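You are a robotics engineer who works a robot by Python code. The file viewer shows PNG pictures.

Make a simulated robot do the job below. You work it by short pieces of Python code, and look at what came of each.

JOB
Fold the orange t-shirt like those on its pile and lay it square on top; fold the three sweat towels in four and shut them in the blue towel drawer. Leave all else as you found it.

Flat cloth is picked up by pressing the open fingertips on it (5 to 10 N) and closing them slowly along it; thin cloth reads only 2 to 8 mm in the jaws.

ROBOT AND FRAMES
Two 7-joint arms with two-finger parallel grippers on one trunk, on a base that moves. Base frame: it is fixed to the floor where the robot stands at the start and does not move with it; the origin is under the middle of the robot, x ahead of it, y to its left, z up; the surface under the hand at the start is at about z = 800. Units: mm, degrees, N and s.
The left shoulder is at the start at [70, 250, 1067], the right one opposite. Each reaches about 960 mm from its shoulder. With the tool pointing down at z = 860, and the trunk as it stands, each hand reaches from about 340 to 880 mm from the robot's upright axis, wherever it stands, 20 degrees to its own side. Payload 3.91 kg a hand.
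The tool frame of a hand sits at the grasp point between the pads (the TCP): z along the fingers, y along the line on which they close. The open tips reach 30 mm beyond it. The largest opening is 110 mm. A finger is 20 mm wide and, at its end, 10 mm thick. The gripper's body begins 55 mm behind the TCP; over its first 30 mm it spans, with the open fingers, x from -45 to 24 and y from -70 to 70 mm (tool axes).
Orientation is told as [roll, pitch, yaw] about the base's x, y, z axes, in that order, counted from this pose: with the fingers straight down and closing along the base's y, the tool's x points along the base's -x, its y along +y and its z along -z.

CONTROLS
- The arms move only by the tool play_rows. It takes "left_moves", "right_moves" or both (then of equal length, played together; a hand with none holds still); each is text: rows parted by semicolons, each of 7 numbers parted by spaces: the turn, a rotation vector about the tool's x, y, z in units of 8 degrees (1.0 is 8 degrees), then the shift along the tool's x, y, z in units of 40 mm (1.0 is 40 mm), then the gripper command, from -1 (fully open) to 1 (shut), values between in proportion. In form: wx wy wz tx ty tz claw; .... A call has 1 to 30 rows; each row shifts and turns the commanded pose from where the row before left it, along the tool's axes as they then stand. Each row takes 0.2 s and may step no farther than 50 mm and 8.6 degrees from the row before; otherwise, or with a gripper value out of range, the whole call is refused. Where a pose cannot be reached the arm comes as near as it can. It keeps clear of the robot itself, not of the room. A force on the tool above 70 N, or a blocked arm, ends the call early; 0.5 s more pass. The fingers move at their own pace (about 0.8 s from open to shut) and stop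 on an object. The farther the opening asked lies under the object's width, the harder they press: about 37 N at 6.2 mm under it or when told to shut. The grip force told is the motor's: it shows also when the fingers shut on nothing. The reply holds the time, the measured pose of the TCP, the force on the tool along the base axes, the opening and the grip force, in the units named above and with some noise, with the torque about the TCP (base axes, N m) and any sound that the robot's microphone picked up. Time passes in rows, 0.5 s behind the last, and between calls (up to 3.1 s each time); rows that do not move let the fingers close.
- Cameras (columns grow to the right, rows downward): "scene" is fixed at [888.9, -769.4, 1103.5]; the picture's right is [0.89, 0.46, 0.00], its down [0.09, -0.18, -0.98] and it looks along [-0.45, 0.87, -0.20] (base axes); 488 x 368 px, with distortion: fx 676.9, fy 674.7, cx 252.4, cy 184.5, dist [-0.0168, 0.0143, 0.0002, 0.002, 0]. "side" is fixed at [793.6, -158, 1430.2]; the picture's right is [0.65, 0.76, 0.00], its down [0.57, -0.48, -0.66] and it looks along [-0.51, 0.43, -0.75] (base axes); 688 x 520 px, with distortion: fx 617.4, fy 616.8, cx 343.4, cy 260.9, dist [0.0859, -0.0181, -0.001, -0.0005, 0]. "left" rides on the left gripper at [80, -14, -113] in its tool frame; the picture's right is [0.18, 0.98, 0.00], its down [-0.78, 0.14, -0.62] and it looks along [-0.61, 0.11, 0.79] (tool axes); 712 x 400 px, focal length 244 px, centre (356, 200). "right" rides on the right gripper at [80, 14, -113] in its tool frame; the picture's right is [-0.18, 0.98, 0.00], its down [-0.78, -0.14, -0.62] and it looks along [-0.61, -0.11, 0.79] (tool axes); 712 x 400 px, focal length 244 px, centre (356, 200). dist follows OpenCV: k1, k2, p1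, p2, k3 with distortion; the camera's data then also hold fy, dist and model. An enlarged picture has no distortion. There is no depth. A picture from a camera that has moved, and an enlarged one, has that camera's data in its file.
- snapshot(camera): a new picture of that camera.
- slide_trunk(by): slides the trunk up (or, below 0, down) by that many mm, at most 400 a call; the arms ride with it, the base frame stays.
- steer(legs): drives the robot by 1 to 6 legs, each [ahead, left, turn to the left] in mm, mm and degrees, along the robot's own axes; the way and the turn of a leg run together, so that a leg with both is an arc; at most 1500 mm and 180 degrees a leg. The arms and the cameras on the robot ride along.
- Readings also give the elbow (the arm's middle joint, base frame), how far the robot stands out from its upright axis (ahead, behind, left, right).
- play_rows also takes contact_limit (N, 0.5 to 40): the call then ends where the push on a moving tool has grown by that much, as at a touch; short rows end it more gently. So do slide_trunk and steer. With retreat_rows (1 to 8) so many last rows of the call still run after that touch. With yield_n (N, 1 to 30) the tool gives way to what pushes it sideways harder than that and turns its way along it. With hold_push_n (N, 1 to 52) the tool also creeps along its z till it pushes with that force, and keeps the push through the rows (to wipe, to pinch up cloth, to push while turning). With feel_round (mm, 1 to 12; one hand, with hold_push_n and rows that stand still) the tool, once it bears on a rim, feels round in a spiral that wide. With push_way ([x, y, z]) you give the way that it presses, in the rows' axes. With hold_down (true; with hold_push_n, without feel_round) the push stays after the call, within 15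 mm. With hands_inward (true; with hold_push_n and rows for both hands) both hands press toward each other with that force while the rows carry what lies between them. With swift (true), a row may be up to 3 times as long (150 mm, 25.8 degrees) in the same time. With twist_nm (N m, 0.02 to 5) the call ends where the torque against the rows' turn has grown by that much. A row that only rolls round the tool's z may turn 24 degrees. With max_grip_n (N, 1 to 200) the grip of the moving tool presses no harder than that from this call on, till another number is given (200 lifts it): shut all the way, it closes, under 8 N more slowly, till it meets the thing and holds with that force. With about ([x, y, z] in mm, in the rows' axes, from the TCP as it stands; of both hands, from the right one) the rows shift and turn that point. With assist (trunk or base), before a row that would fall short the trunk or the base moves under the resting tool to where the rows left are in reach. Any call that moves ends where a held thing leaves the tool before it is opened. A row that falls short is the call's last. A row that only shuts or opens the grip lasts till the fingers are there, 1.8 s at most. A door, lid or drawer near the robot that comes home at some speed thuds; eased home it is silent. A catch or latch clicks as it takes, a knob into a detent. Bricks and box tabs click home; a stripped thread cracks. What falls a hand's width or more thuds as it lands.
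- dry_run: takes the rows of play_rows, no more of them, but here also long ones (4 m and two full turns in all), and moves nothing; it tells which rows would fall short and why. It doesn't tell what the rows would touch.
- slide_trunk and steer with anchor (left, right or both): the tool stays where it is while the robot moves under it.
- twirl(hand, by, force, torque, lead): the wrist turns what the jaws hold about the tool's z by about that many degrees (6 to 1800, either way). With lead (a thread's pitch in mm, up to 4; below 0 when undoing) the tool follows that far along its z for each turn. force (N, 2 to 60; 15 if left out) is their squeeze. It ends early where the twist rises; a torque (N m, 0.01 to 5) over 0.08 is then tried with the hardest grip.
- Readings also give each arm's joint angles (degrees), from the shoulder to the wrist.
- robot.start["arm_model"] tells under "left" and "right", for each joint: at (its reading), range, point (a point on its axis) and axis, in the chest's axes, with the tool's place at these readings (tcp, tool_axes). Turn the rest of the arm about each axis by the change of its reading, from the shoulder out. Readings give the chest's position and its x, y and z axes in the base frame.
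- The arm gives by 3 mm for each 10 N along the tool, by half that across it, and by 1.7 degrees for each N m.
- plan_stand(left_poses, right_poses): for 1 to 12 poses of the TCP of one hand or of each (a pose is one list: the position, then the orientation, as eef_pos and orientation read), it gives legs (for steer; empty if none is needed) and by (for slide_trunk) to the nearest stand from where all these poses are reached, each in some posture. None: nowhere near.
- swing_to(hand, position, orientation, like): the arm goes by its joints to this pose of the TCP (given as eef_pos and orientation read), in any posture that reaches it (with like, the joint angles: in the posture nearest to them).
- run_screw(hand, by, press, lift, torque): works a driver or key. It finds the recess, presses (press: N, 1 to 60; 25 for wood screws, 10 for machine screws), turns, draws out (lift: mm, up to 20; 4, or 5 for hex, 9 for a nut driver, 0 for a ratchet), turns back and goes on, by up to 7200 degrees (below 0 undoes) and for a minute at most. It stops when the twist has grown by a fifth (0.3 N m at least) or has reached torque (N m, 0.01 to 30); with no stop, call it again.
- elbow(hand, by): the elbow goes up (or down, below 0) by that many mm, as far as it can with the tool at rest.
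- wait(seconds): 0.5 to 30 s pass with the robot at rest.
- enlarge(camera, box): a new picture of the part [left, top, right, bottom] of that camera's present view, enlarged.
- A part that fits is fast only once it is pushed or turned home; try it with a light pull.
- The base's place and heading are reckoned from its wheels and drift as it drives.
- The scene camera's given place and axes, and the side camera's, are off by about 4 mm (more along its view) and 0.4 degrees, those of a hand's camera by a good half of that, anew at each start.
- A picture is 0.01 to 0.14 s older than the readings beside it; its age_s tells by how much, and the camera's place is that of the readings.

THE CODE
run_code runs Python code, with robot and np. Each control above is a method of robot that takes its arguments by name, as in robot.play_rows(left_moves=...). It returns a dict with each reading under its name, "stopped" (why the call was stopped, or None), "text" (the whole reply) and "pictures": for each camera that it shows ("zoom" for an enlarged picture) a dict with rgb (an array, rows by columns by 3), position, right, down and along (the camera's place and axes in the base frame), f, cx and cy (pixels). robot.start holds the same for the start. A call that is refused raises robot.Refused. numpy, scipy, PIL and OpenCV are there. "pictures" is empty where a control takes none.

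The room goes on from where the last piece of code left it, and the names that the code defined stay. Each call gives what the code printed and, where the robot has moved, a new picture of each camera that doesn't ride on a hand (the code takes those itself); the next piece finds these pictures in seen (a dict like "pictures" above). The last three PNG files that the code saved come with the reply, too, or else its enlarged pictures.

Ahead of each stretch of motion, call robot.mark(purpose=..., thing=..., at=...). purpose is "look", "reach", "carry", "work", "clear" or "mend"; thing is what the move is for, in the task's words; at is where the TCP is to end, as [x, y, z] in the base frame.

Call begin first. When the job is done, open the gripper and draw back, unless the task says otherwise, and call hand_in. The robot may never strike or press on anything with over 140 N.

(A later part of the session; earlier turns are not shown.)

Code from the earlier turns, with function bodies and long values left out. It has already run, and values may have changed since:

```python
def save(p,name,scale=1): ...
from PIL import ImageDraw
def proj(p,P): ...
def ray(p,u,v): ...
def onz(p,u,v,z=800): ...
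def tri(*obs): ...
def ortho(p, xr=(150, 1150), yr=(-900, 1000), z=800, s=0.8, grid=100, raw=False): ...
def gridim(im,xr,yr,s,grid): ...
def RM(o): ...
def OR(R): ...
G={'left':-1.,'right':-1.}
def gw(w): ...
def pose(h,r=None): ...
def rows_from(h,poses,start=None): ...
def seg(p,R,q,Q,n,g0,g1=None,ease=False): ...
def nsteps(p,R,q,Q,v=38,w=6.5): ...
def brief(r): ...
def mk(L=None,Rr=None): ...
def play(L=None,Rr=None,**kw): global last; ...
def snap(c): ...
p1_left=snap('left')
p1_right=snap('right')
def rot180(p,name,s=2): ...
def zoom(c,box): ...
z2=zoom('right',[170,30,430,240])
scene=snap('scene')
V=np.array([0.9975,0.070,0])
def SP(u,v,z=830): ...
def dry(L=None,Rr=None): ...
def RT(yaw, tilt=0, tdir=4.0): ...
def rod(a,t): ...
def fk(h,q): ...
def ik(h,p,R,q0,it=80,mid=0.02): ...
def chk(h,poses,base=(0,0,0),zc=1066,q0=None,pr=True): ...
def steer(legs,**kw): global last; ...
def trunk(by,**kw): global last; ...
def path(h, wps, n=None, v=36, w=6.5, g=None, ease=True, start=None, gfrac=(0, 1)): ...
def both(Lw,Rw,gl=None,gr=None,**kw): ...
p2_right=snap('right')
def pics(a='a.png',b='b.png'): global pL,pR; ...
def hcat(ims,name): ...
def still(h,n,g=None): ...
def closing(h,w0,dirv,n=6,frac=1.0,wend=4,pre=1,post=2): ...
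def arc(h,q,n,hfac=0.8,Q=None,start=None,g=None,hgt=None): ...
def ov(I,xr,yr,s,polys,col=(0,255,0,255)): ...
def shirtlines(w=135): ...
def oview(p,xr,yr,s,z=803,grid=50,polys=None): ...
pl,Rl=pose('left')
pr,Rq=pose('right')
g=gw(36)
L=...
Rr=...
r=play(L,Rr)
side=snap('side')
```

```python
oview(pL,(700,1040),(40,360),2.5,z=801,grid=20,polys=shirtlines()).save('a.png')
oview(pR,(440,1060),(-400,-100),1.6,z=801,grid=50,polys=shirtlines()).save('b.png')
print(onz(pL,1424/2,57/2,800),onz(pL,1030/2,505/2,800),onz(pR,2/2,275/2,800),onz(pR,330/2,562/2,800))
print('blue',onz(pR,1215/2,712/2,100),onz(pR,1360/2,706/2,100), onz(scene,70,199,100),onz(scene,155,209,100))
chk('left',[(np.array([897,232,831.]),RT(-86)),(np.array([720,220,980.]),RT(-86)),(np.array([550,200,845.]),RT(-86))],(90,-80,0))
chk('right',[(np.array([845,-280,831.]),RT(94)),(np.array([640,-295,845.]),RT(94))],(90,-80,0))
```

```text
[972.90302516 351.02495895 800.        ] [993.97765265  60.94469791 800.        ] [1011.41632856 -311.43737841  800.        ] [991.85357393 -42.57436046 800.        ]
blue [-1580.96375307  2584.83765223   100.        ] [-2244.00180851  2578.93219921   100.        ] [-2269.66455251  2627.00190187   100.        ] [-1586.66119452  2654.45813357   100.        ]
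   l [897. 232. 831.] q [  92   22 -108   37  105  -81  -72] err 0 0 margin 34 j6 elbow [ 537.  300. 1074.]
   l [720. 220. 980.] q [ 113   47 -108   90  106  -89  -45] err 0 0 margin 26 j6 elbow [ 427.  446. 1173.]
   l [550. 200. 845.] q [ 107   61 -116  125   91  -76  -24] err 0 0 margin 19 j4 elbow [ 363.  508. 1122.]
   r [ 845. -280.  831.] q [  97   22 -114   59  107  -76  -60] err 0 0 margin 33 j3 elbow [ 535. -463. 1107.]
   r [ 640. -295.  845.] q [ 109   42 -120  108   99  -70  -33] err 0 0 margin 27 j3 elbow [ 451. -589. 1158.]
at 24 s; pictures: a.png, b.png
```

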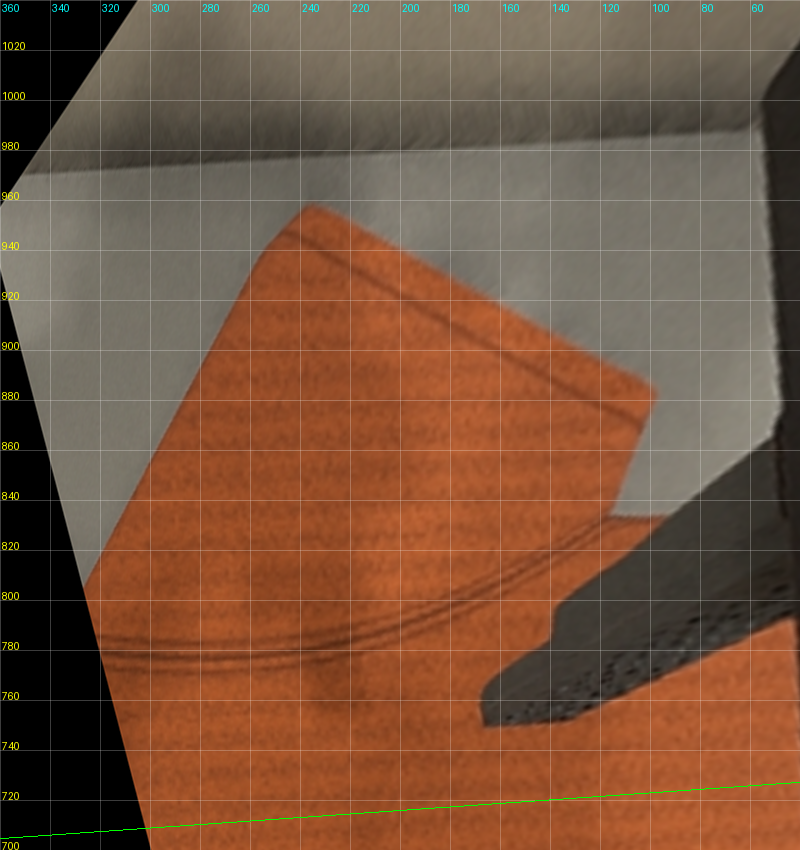

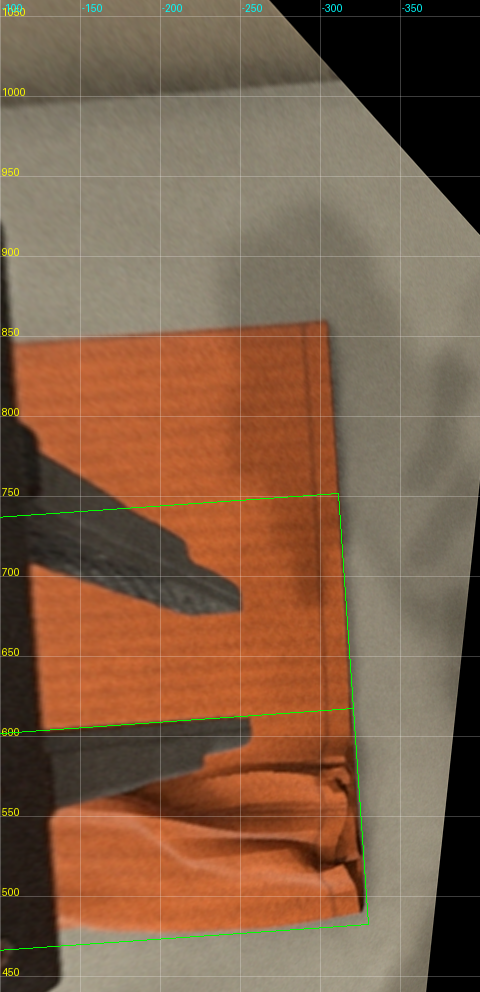

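```python
robot.mark(purpose='reach',thing='orange t-shirt, far sleeve and hem corner',at=[895,238,880])
r=steer([[193,-84,0]]); print(brief(r),r['robot x, y, heading'])
if r['stopped'] is None:
    L,Rr=both([(np.array([893,240,875.]),RT(-86))],[(np.array([846,-282,875.]),RT(94,3))],gw(38),gw(42),v=24)
    print(dry(L,Rr))
    r=play(L,Rr); print(brief(r))
pics(None,None)
hcat([oview(pL,(800,1000),(130,330),3,z=801,grid=20),oview(pR,(740,940),(-380,-180),3,z=801,grid=20,polys=shirtlines())],'a.png')
save(pL,'b.png',2)
```

```text
t=26.1 stop=None
 l p=[895.6 120.5 934.8] o=[  0.1   0.4 -86. ] F=[ 0.1 -0.1 -0.1] w=36.2 gf=0.0 q=[ 100   14 -107   38  107  -89  -63]
 r p=[ 823.3 -385.3  934. ] o=[ 0.1 -0.2 94. ] F=[-0.1 -0.1 -0.3] w=36.5 gf=0.0 q=[ 107   34 -113   65  109  -84  -66] [84.8, -79.8, -0.1]
every row is in reach
t=28.8 stop=None
 l p=[892.9 240.4 874.5] o=[  0.1  -0.2 -86. ] F=[-0.3  0.1  0.2] w=36.2 gf=0.0 q=[  96   24 -108   40  106  -84  -72]
 r p=[ 846.2 -280.5  875.1] o=[-3.1  0.2 94. ] F=[-0.1 -0.3  0.2] w=42.2 gf=0.0 q=[ 101   23 -113   62  106  -76  -59]
at 29 s; pictures: scene, side, a.png, b.png
```

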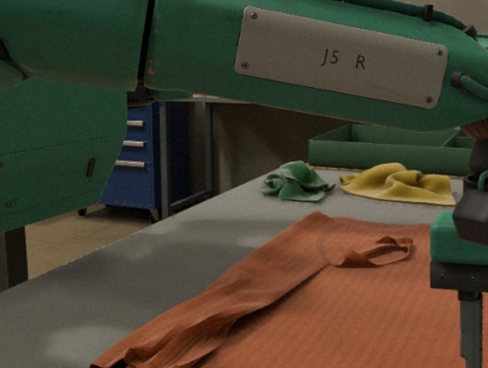

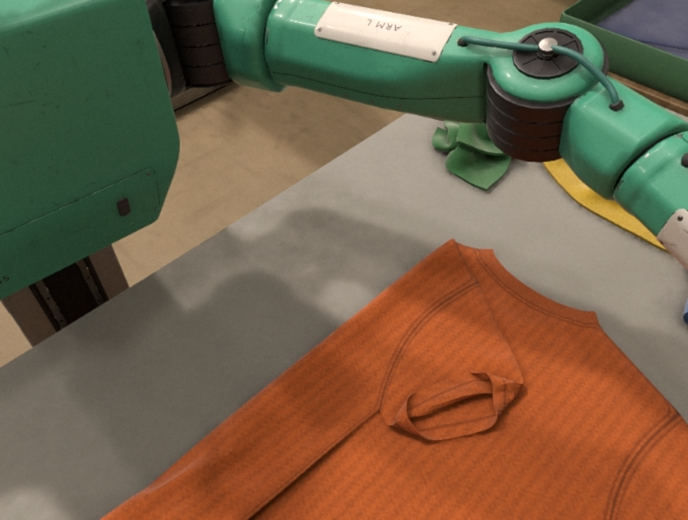

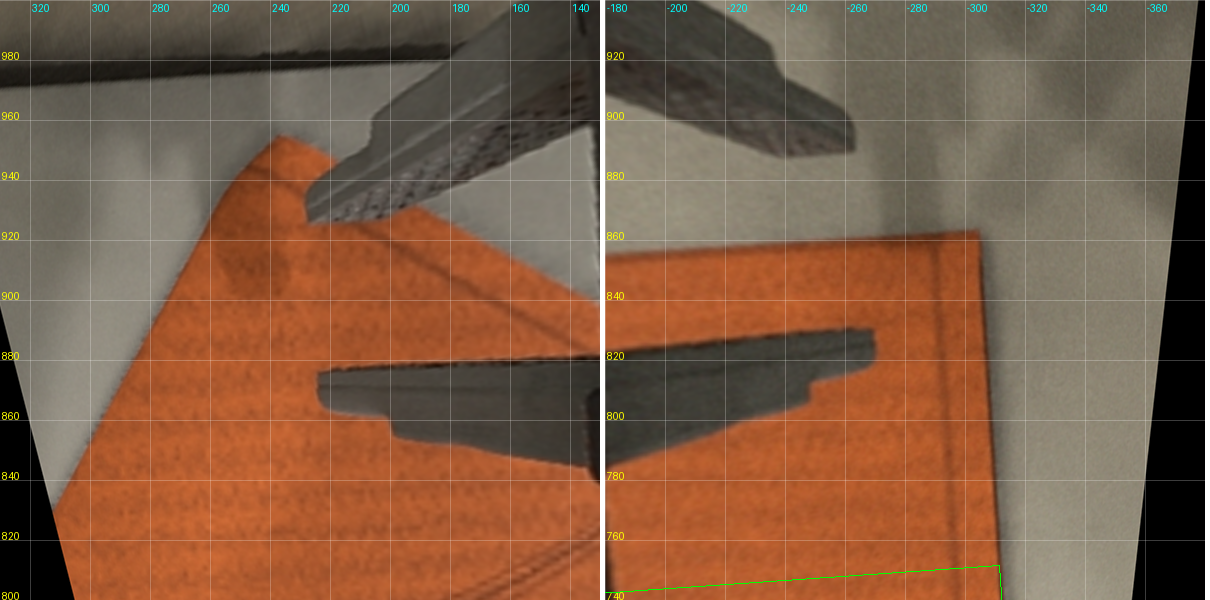

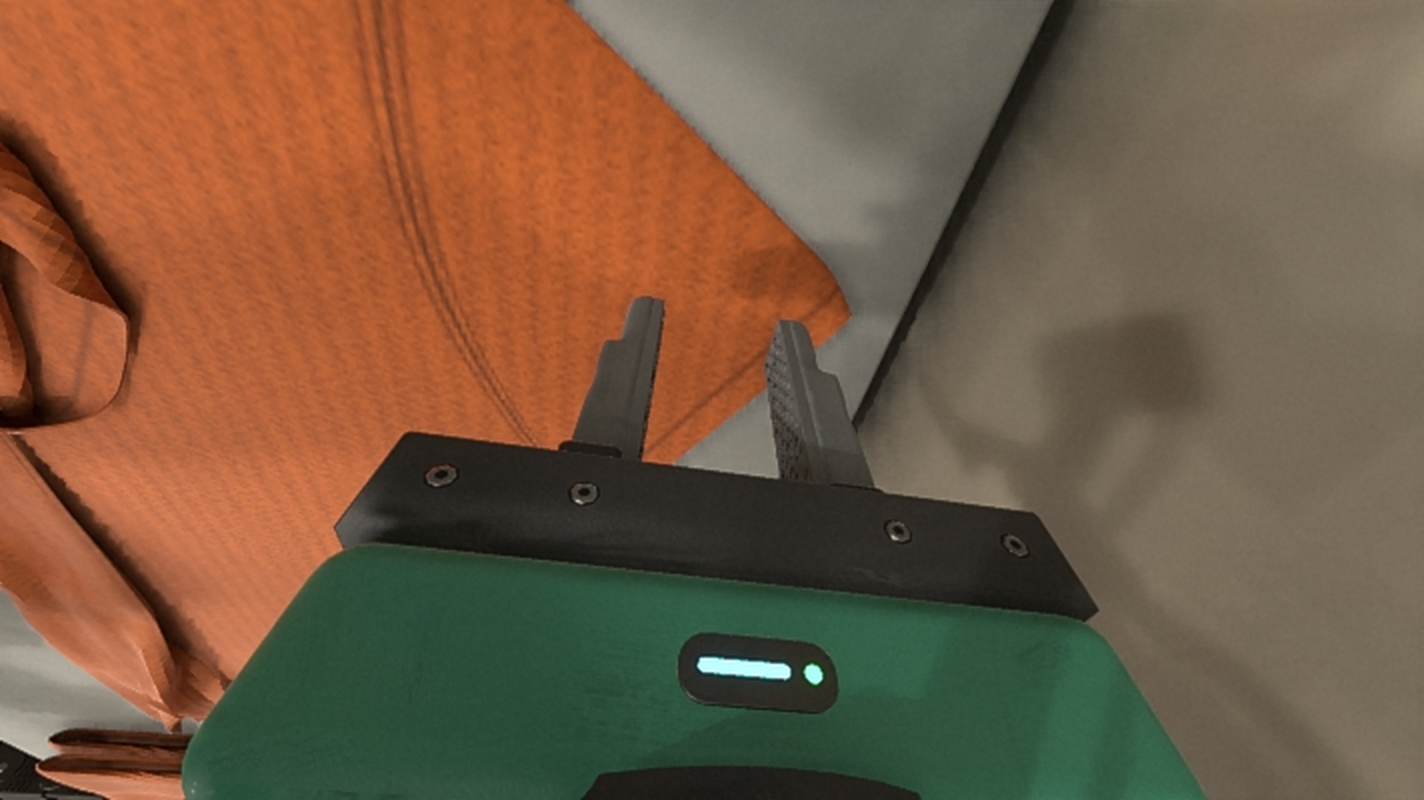

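```python
def closing(h,w0,dirv,n=6,frac=1.0,wend=4,pre=4,post=1):
    p,R=pose(h); dirv=np.array(dirv,float); ws=[w0]*(pre+1)+[w0+(wend-w0)*i/n for i in range(1,n+1)]+[wend]*post
    out=[]
    for i,w in enumerate(ws):
        wn=ws[min(i+1,len(ws)-1)]
        out.append((p+dirv*frac*(w0-wn)/2,R,G[h] if w==w0 else (gw(w) if w>wend+1e-6 else 1.0)))
    return out
L,Rr=both([(np.array([903,250,836.]),RT(-86))],[(np.array([847.5,-282,833.]),RT(94,-3.5))],v=16)
r=play(L,Rr); print(brief(r))
robot.mark(purpose='work',thing='orange t-shirt, pinch far side',at=[887,249,831])
r=play(closing('left',36,-V),closing('right',42,-V),hold_push_n=7); print(brief(r))
pics(None,None)
save(zoom('left',[250,70,490,230]),'a.png',2);save(zoom('right',[230,70,470,230]),'b.png',2)
```

```text
t=30.5 stop=None
 l p=[903.  249.6 836.2] o=[ -0.2   0.3 -86. ] F=[-0.4  0.2  0.2] w=36.2 gf=0.1 q=[  92   21 -108   32  105  -83  -76]
 r p=[ 847.5 -282.1  833.6] o=[ 3.4 -0.2 94. ] F=[0.3 0.1 0.1] w=42.2 gf=0.0 q=[  97   20 -113   54  110  -80  -64]
t=33.5 stop=None
 l p=[886.7 248.5 830.1] o=[ -0.1  -0.1 -85.8] F=[ 1.3 -0.6  6.2] w=3.8 gf=24.5 q=[  92   25 -107   41  104  -81  -72]
 r p=[ 827.9 -283.5  824.9] o=[ 3.2 -0.3 94. ] F=[0.2 0.1 6.7] w=4.5 gf=28.0 q=[  97   23 -113   60  108  -78  -60]
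at 33 s; pictures: scene, side, a.png, b.png
```

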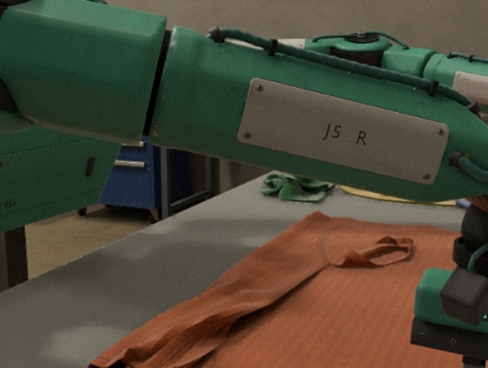

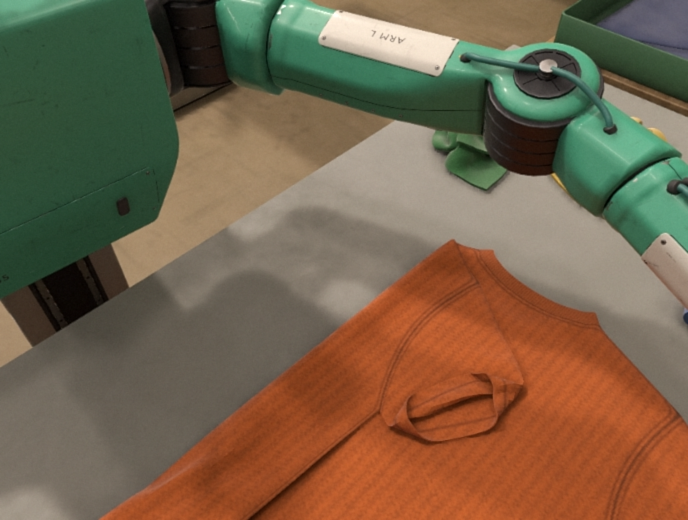

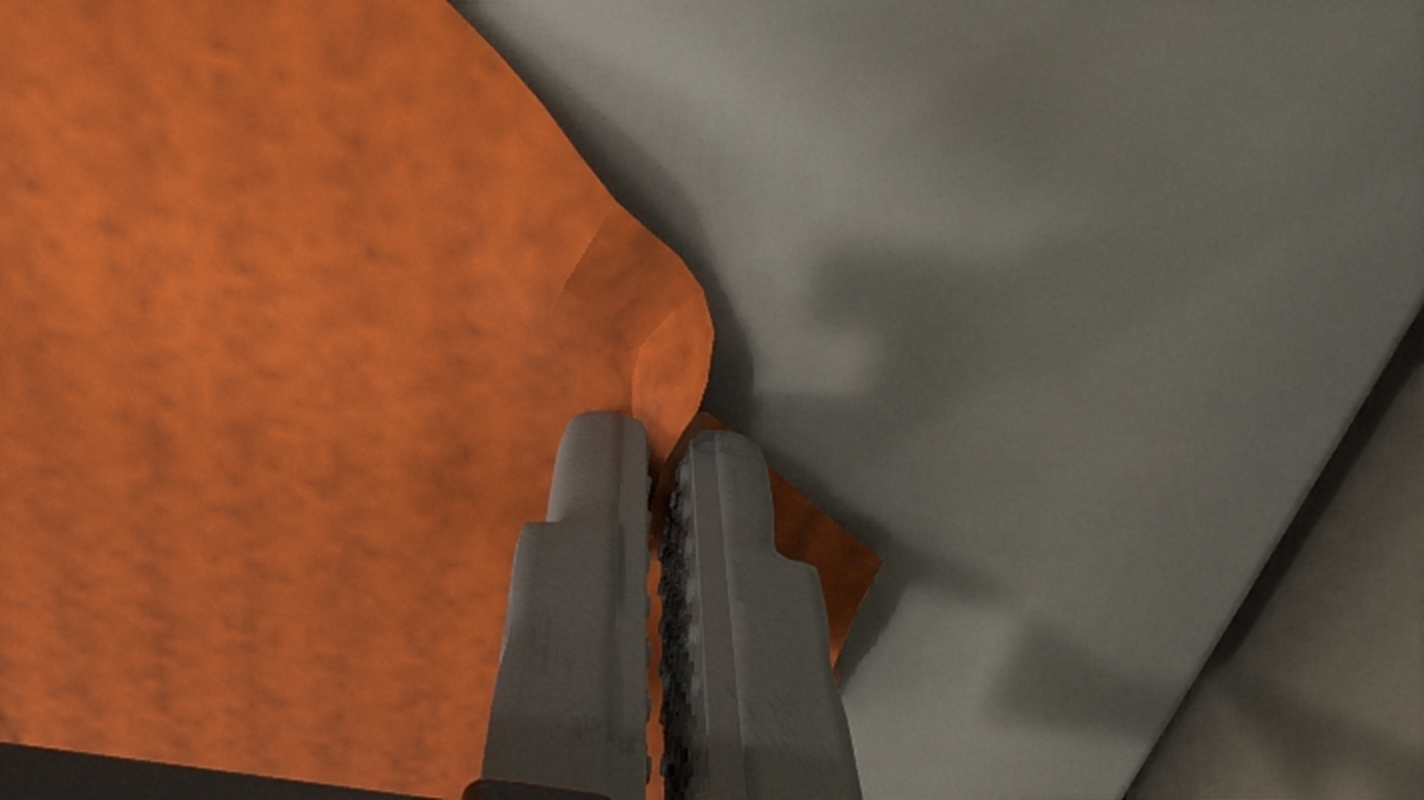

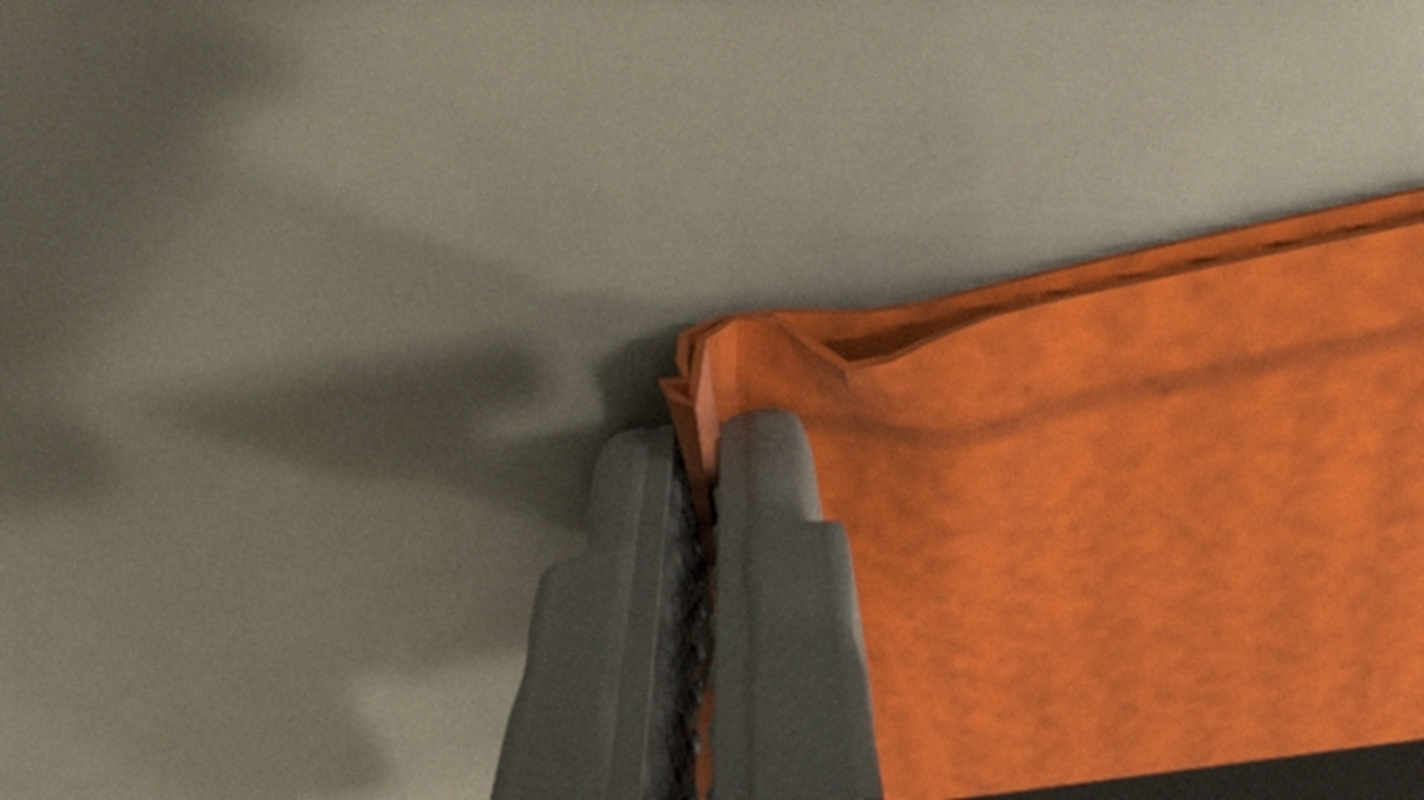

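```python
pl,_=pose('left');pr,_=pose('right')
qL=pl-V*344+[0,0,17]; qR=pr-V*151+[0,0,12]
L=arc('left',qL,20,Q=RT(-86));Rr=arc('right',qR,20,Q=RT(94,6))
print(qL,qR,dry(L,Rr))
robot.mark(purpose='work',thing='orange t-shirt, fold far side in',at=list(qL))
r=play(L,Rr); print(brief(r))
pics(None,None);side=snap('side')
oview(side,(350,850),(-300,450),1.8,polys=shirtlines()).save('a.png')
hcat([oview(pL,(420,800),(100,360),2.2,grid=20,polys=shirtlines()),oview(pR,(420,800),(-380,-160),2.2,grid=20,polys=shirtlines())],'b.png')
save(zoom('right',[200,70,520,240]),'c.png',2)
```

```text
[543.56 224.42 847.1 ] [ 677.2775 -294.07    836.9   ] every row is in reach
t=38.5 stop=None
 l p=[543.7 225.6 843. ] o=[ -0.1   0.1 -86.3] F=[-0.1 -0.7  0.8] w=3.8 gf=24.1 q=[ 105   65 -113  125   90  -79  -28]
 r p=[ 677.2 -294.7  834.2] o=[-5.6 -0.1 94.2] F=[0.  0.1 0.1] w=4.2 gf=27.0 q=[ 106   42 -118  104   93  -68  -34]
at 39 s; pictures: scene, side, a.png, b.png, c.png
```

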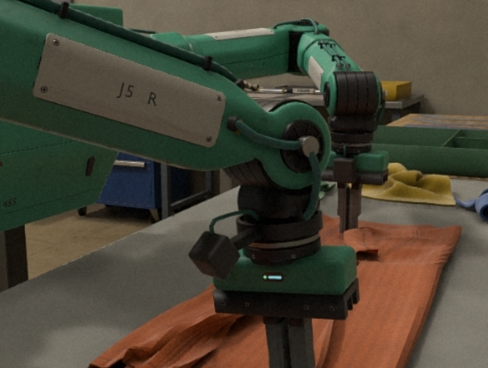

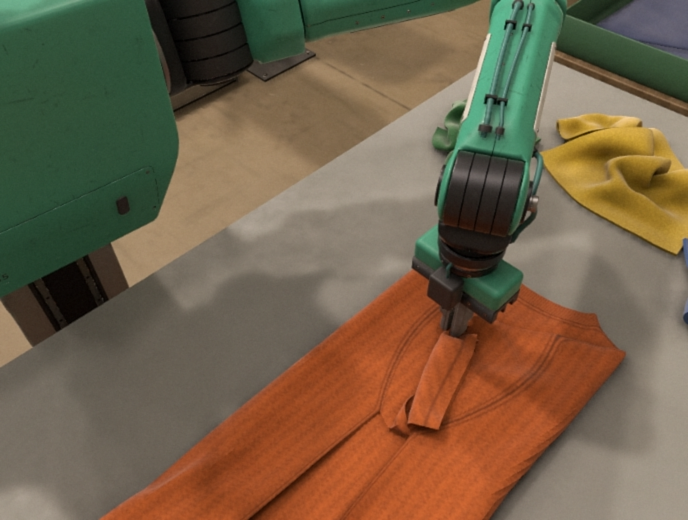

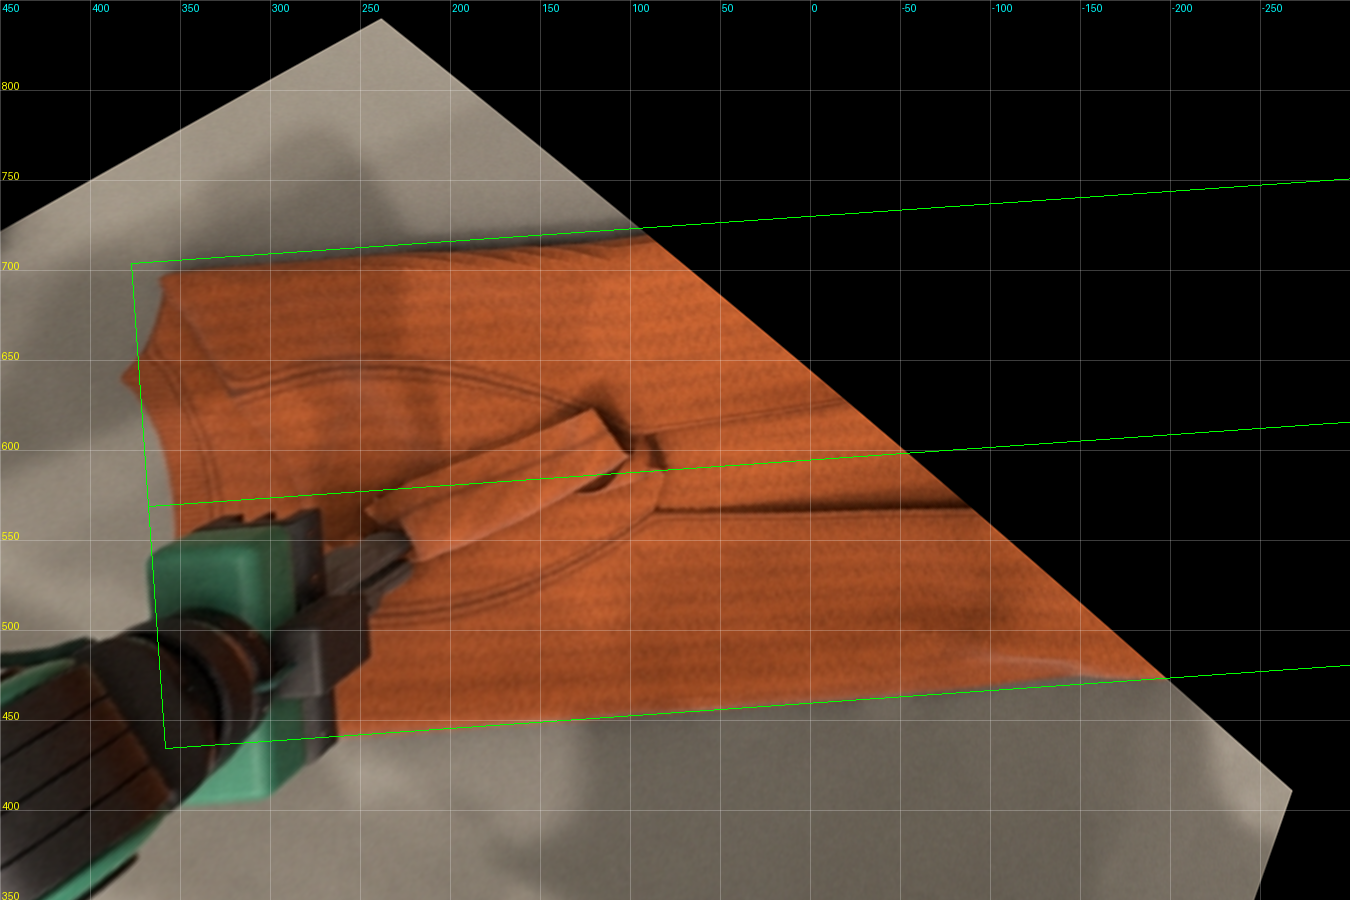

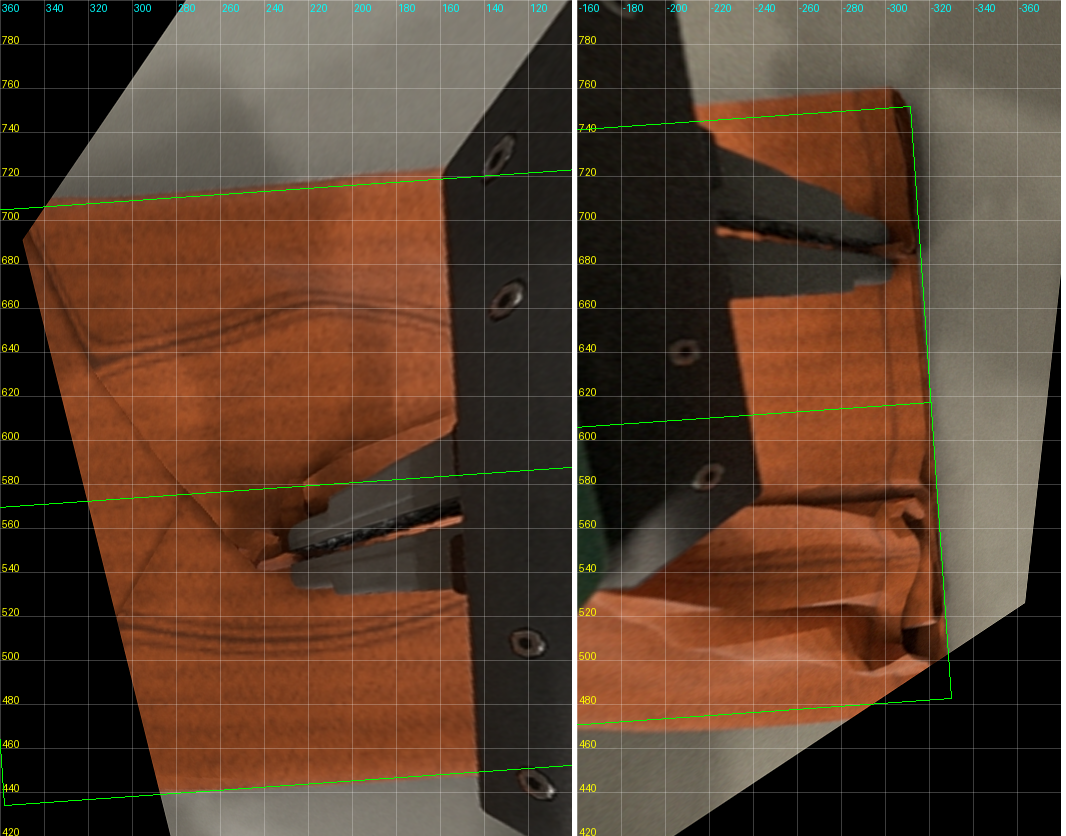

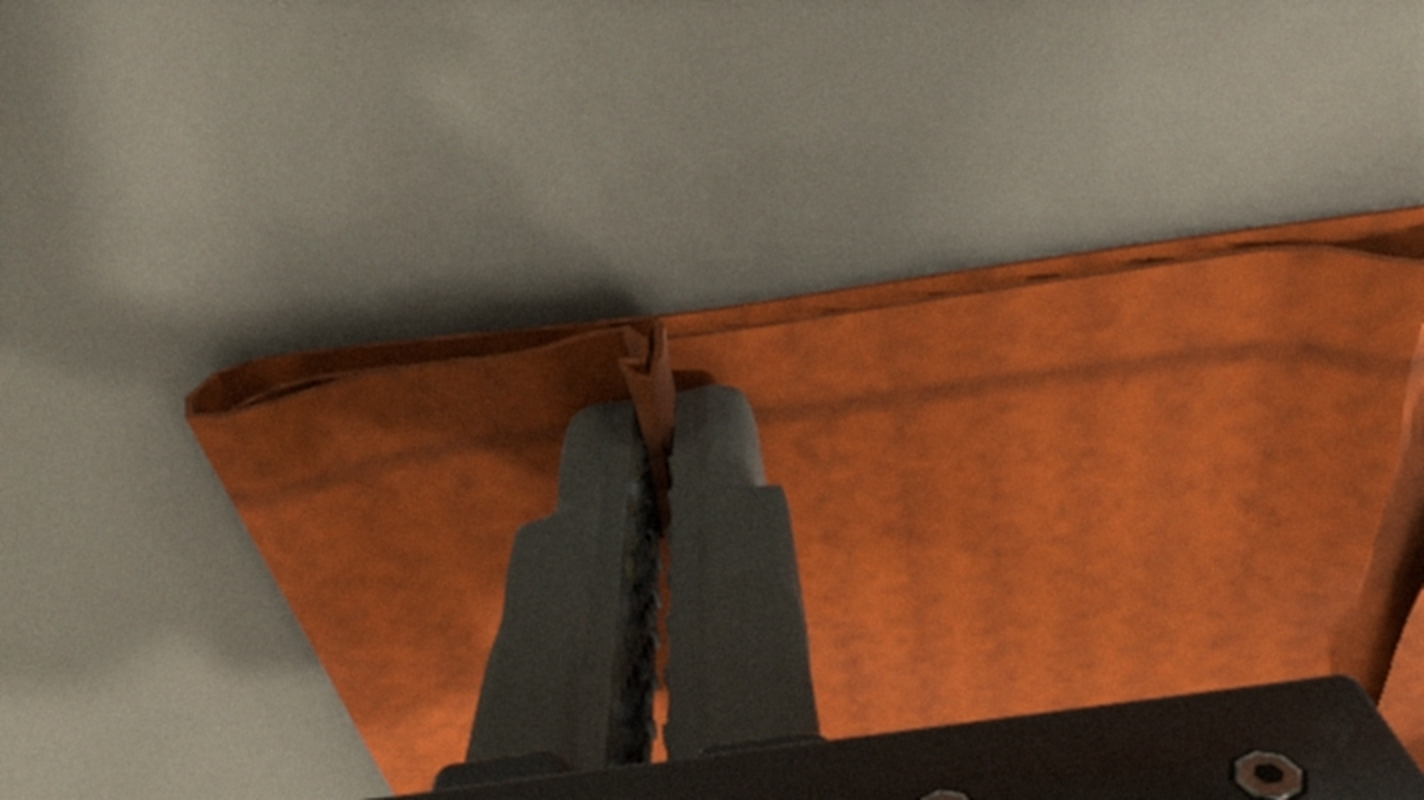

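```python
pl,Rl=pose('left');pr,Rq=pose('right')
g=gw(40)
dl=np.array([-0.92,-0.39,0])
L=[(pl+dl*d+[0,0,z],Rl,gg) for d,z,gg in [(0,0,gw(20)),(6,0,g),(20,-1,g),(38,-2,g),(56,-3,g),(72,-2,g),(82,14,g),(86,45,g),(86,80,g)]]
Rr=[(pr-V*d+[0,0,z],Rq,gg) for d,z,gg in [(0,1,gw(20)),(6,2,gw(30)),(16,1,gw(30)),(28,0,gw(30)),(40,0,gw(30)),(52,4,gw(30)),(64,22,g),(78,52,g),(92,85,g)]]
print(dry(L,Rr))
robot.mark(purpose='clear',thing='orange t-shirt',at=list(L[-1][0]))
r=play(L,Rr); print(brief(r))
pics(None,None);side=snap('side')
oview(side,(350,850),(-300,450),1.8,polys=shirtlines()).save('a.png')
save(pR,'b.png',2)
for nm,a,b in [('near right top',(385,192),(443,297)),('near right low',(401,169),(457,277)),('far left',(739,388),(748,455))]:
    print(nm,tri((p1_right,a[0]/2,a[1]/2),(p2_right,b[0]/2,b[1]/2)))
hcat([ortho(p,xr=(300,760),yr=(-780,-380),z=824,s=1.2,grid=50) for p in [p0_right,z2,p2_right]],'c.png')
```

```text
every row is in reach
t=40.8 stop=None
 l p=[464.  191.2 923.3] o=[ -0.2   0.  -86.2] F=[-0.1  0.   0. ] w=40.0 gf=0.0 q=[ 114   68 -107  138  100  -87  -17]
 r p=[ 584.5 -300.8  919.2] o=[-5.8  0.1 94.1] F=[0.1 0.6 0.3] w=40.3 gf=0.1 q=[ 117   50 -115  121   97  -75  -26]
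near right top (array([ 367.08194127, -710.86679992,  830.99095681]), [0.40729851280283896, 0.4072985128027115])
near right low (array([ 353.08311269, -692.92066781,  817.85293939]), [0.3503353599940333, 0.3503353599942314])
far left (array([ 641.17849158, -418.05286709,  850.39149312]), [0.621816782519805, 0.621816782519816])
at 41 s; pictures: scene, side, a.png, b.png, c.png
```

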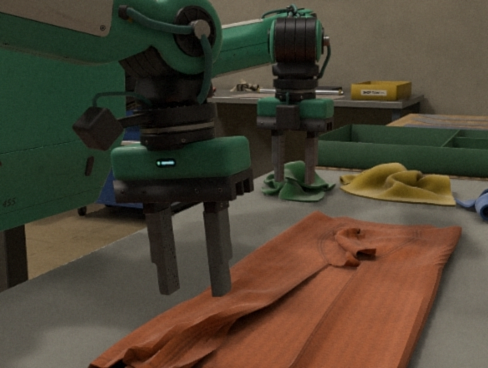

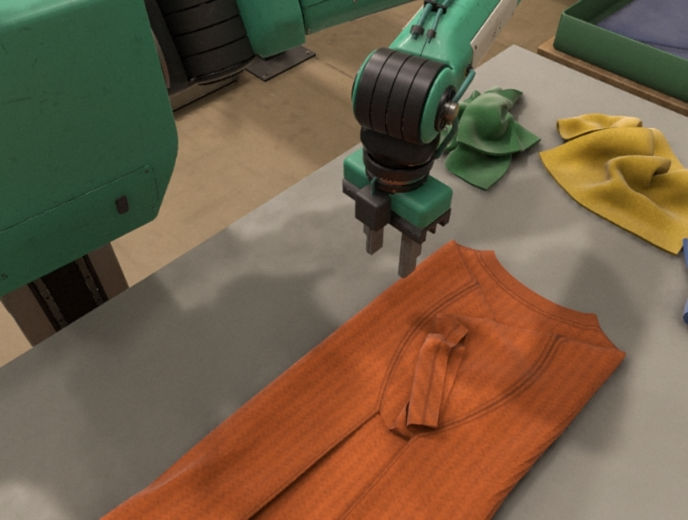

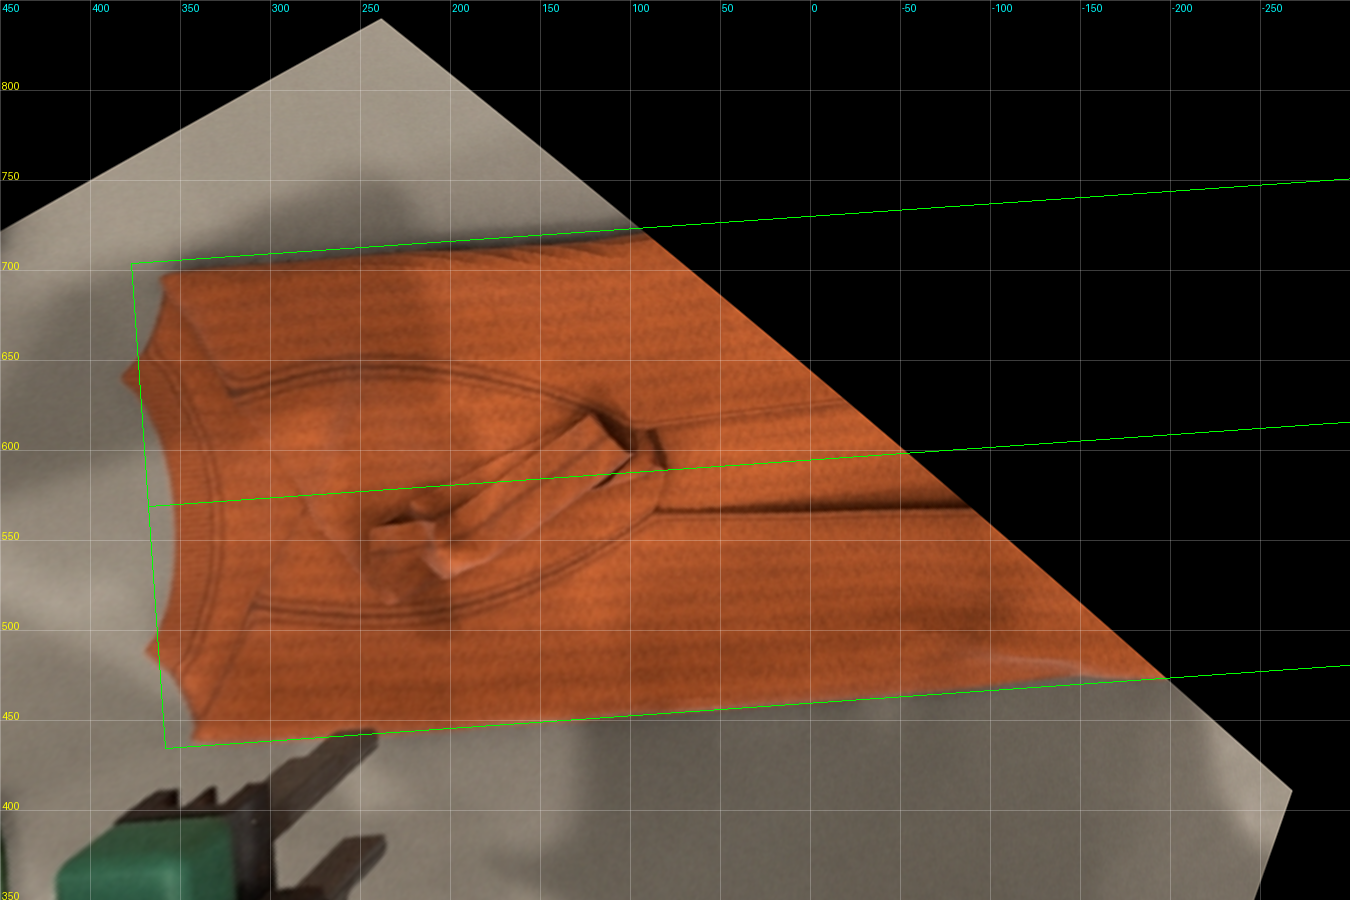

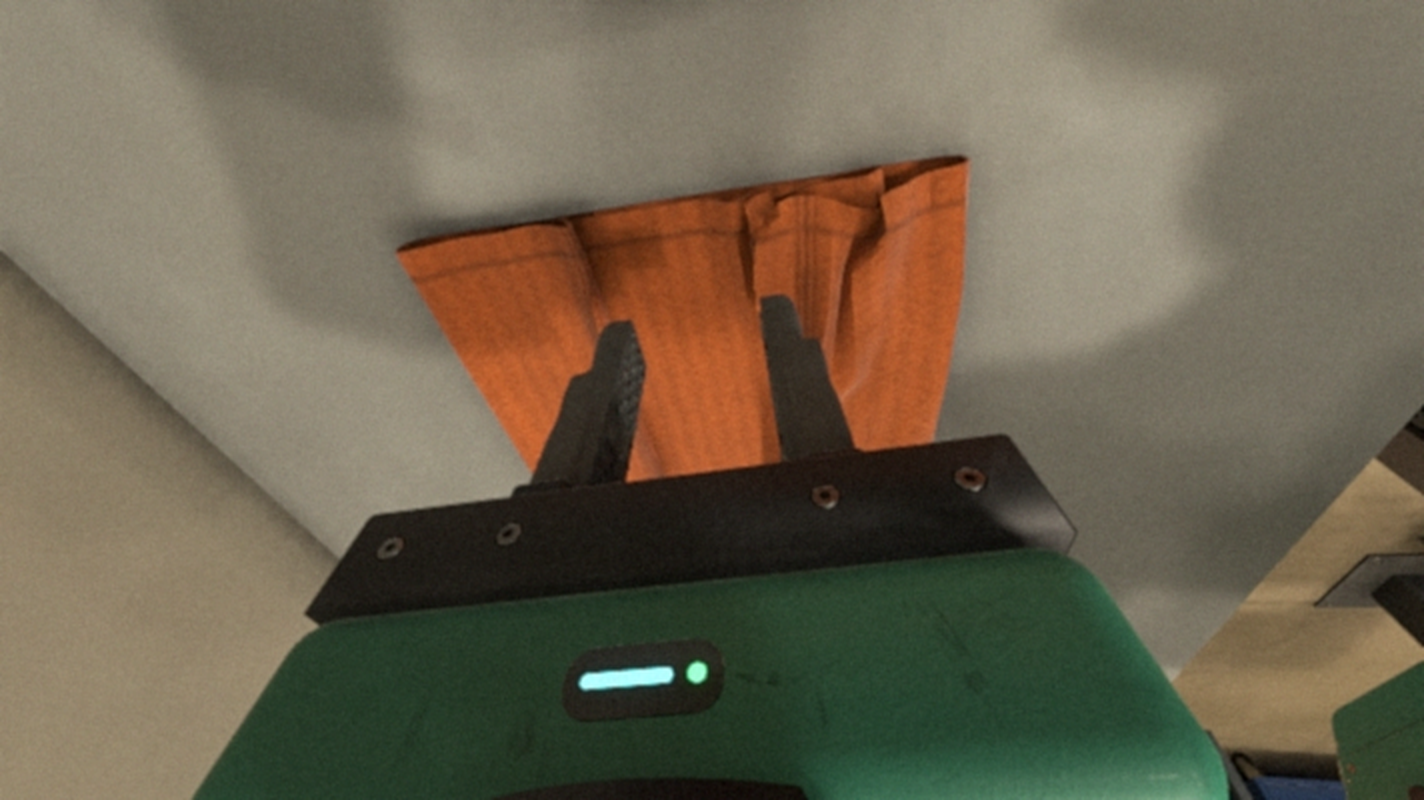

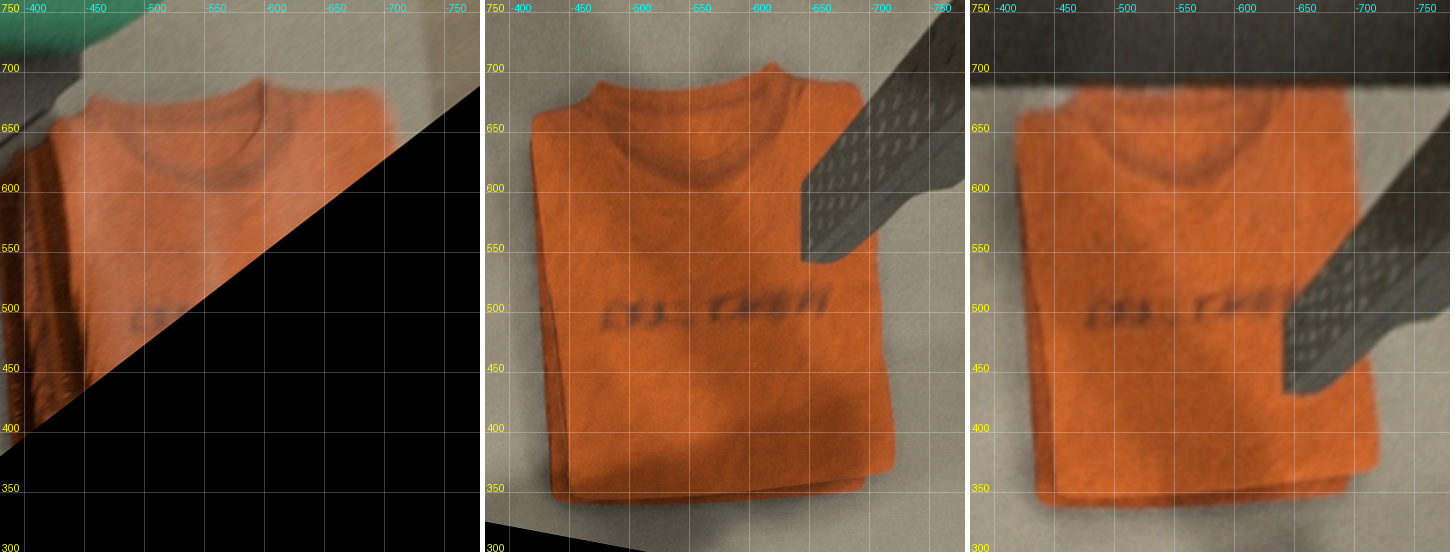

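```python
zs=zoom('side',[350,280,520,460]); zc=zoom('scene',[290,200,420,290])
save(zs,'a.png',1.5);save(zc,'b.png',2.5);save(pL,'c.png',2)
```

```text
at 41 s; pictures: a.png, b.png, c.png
```

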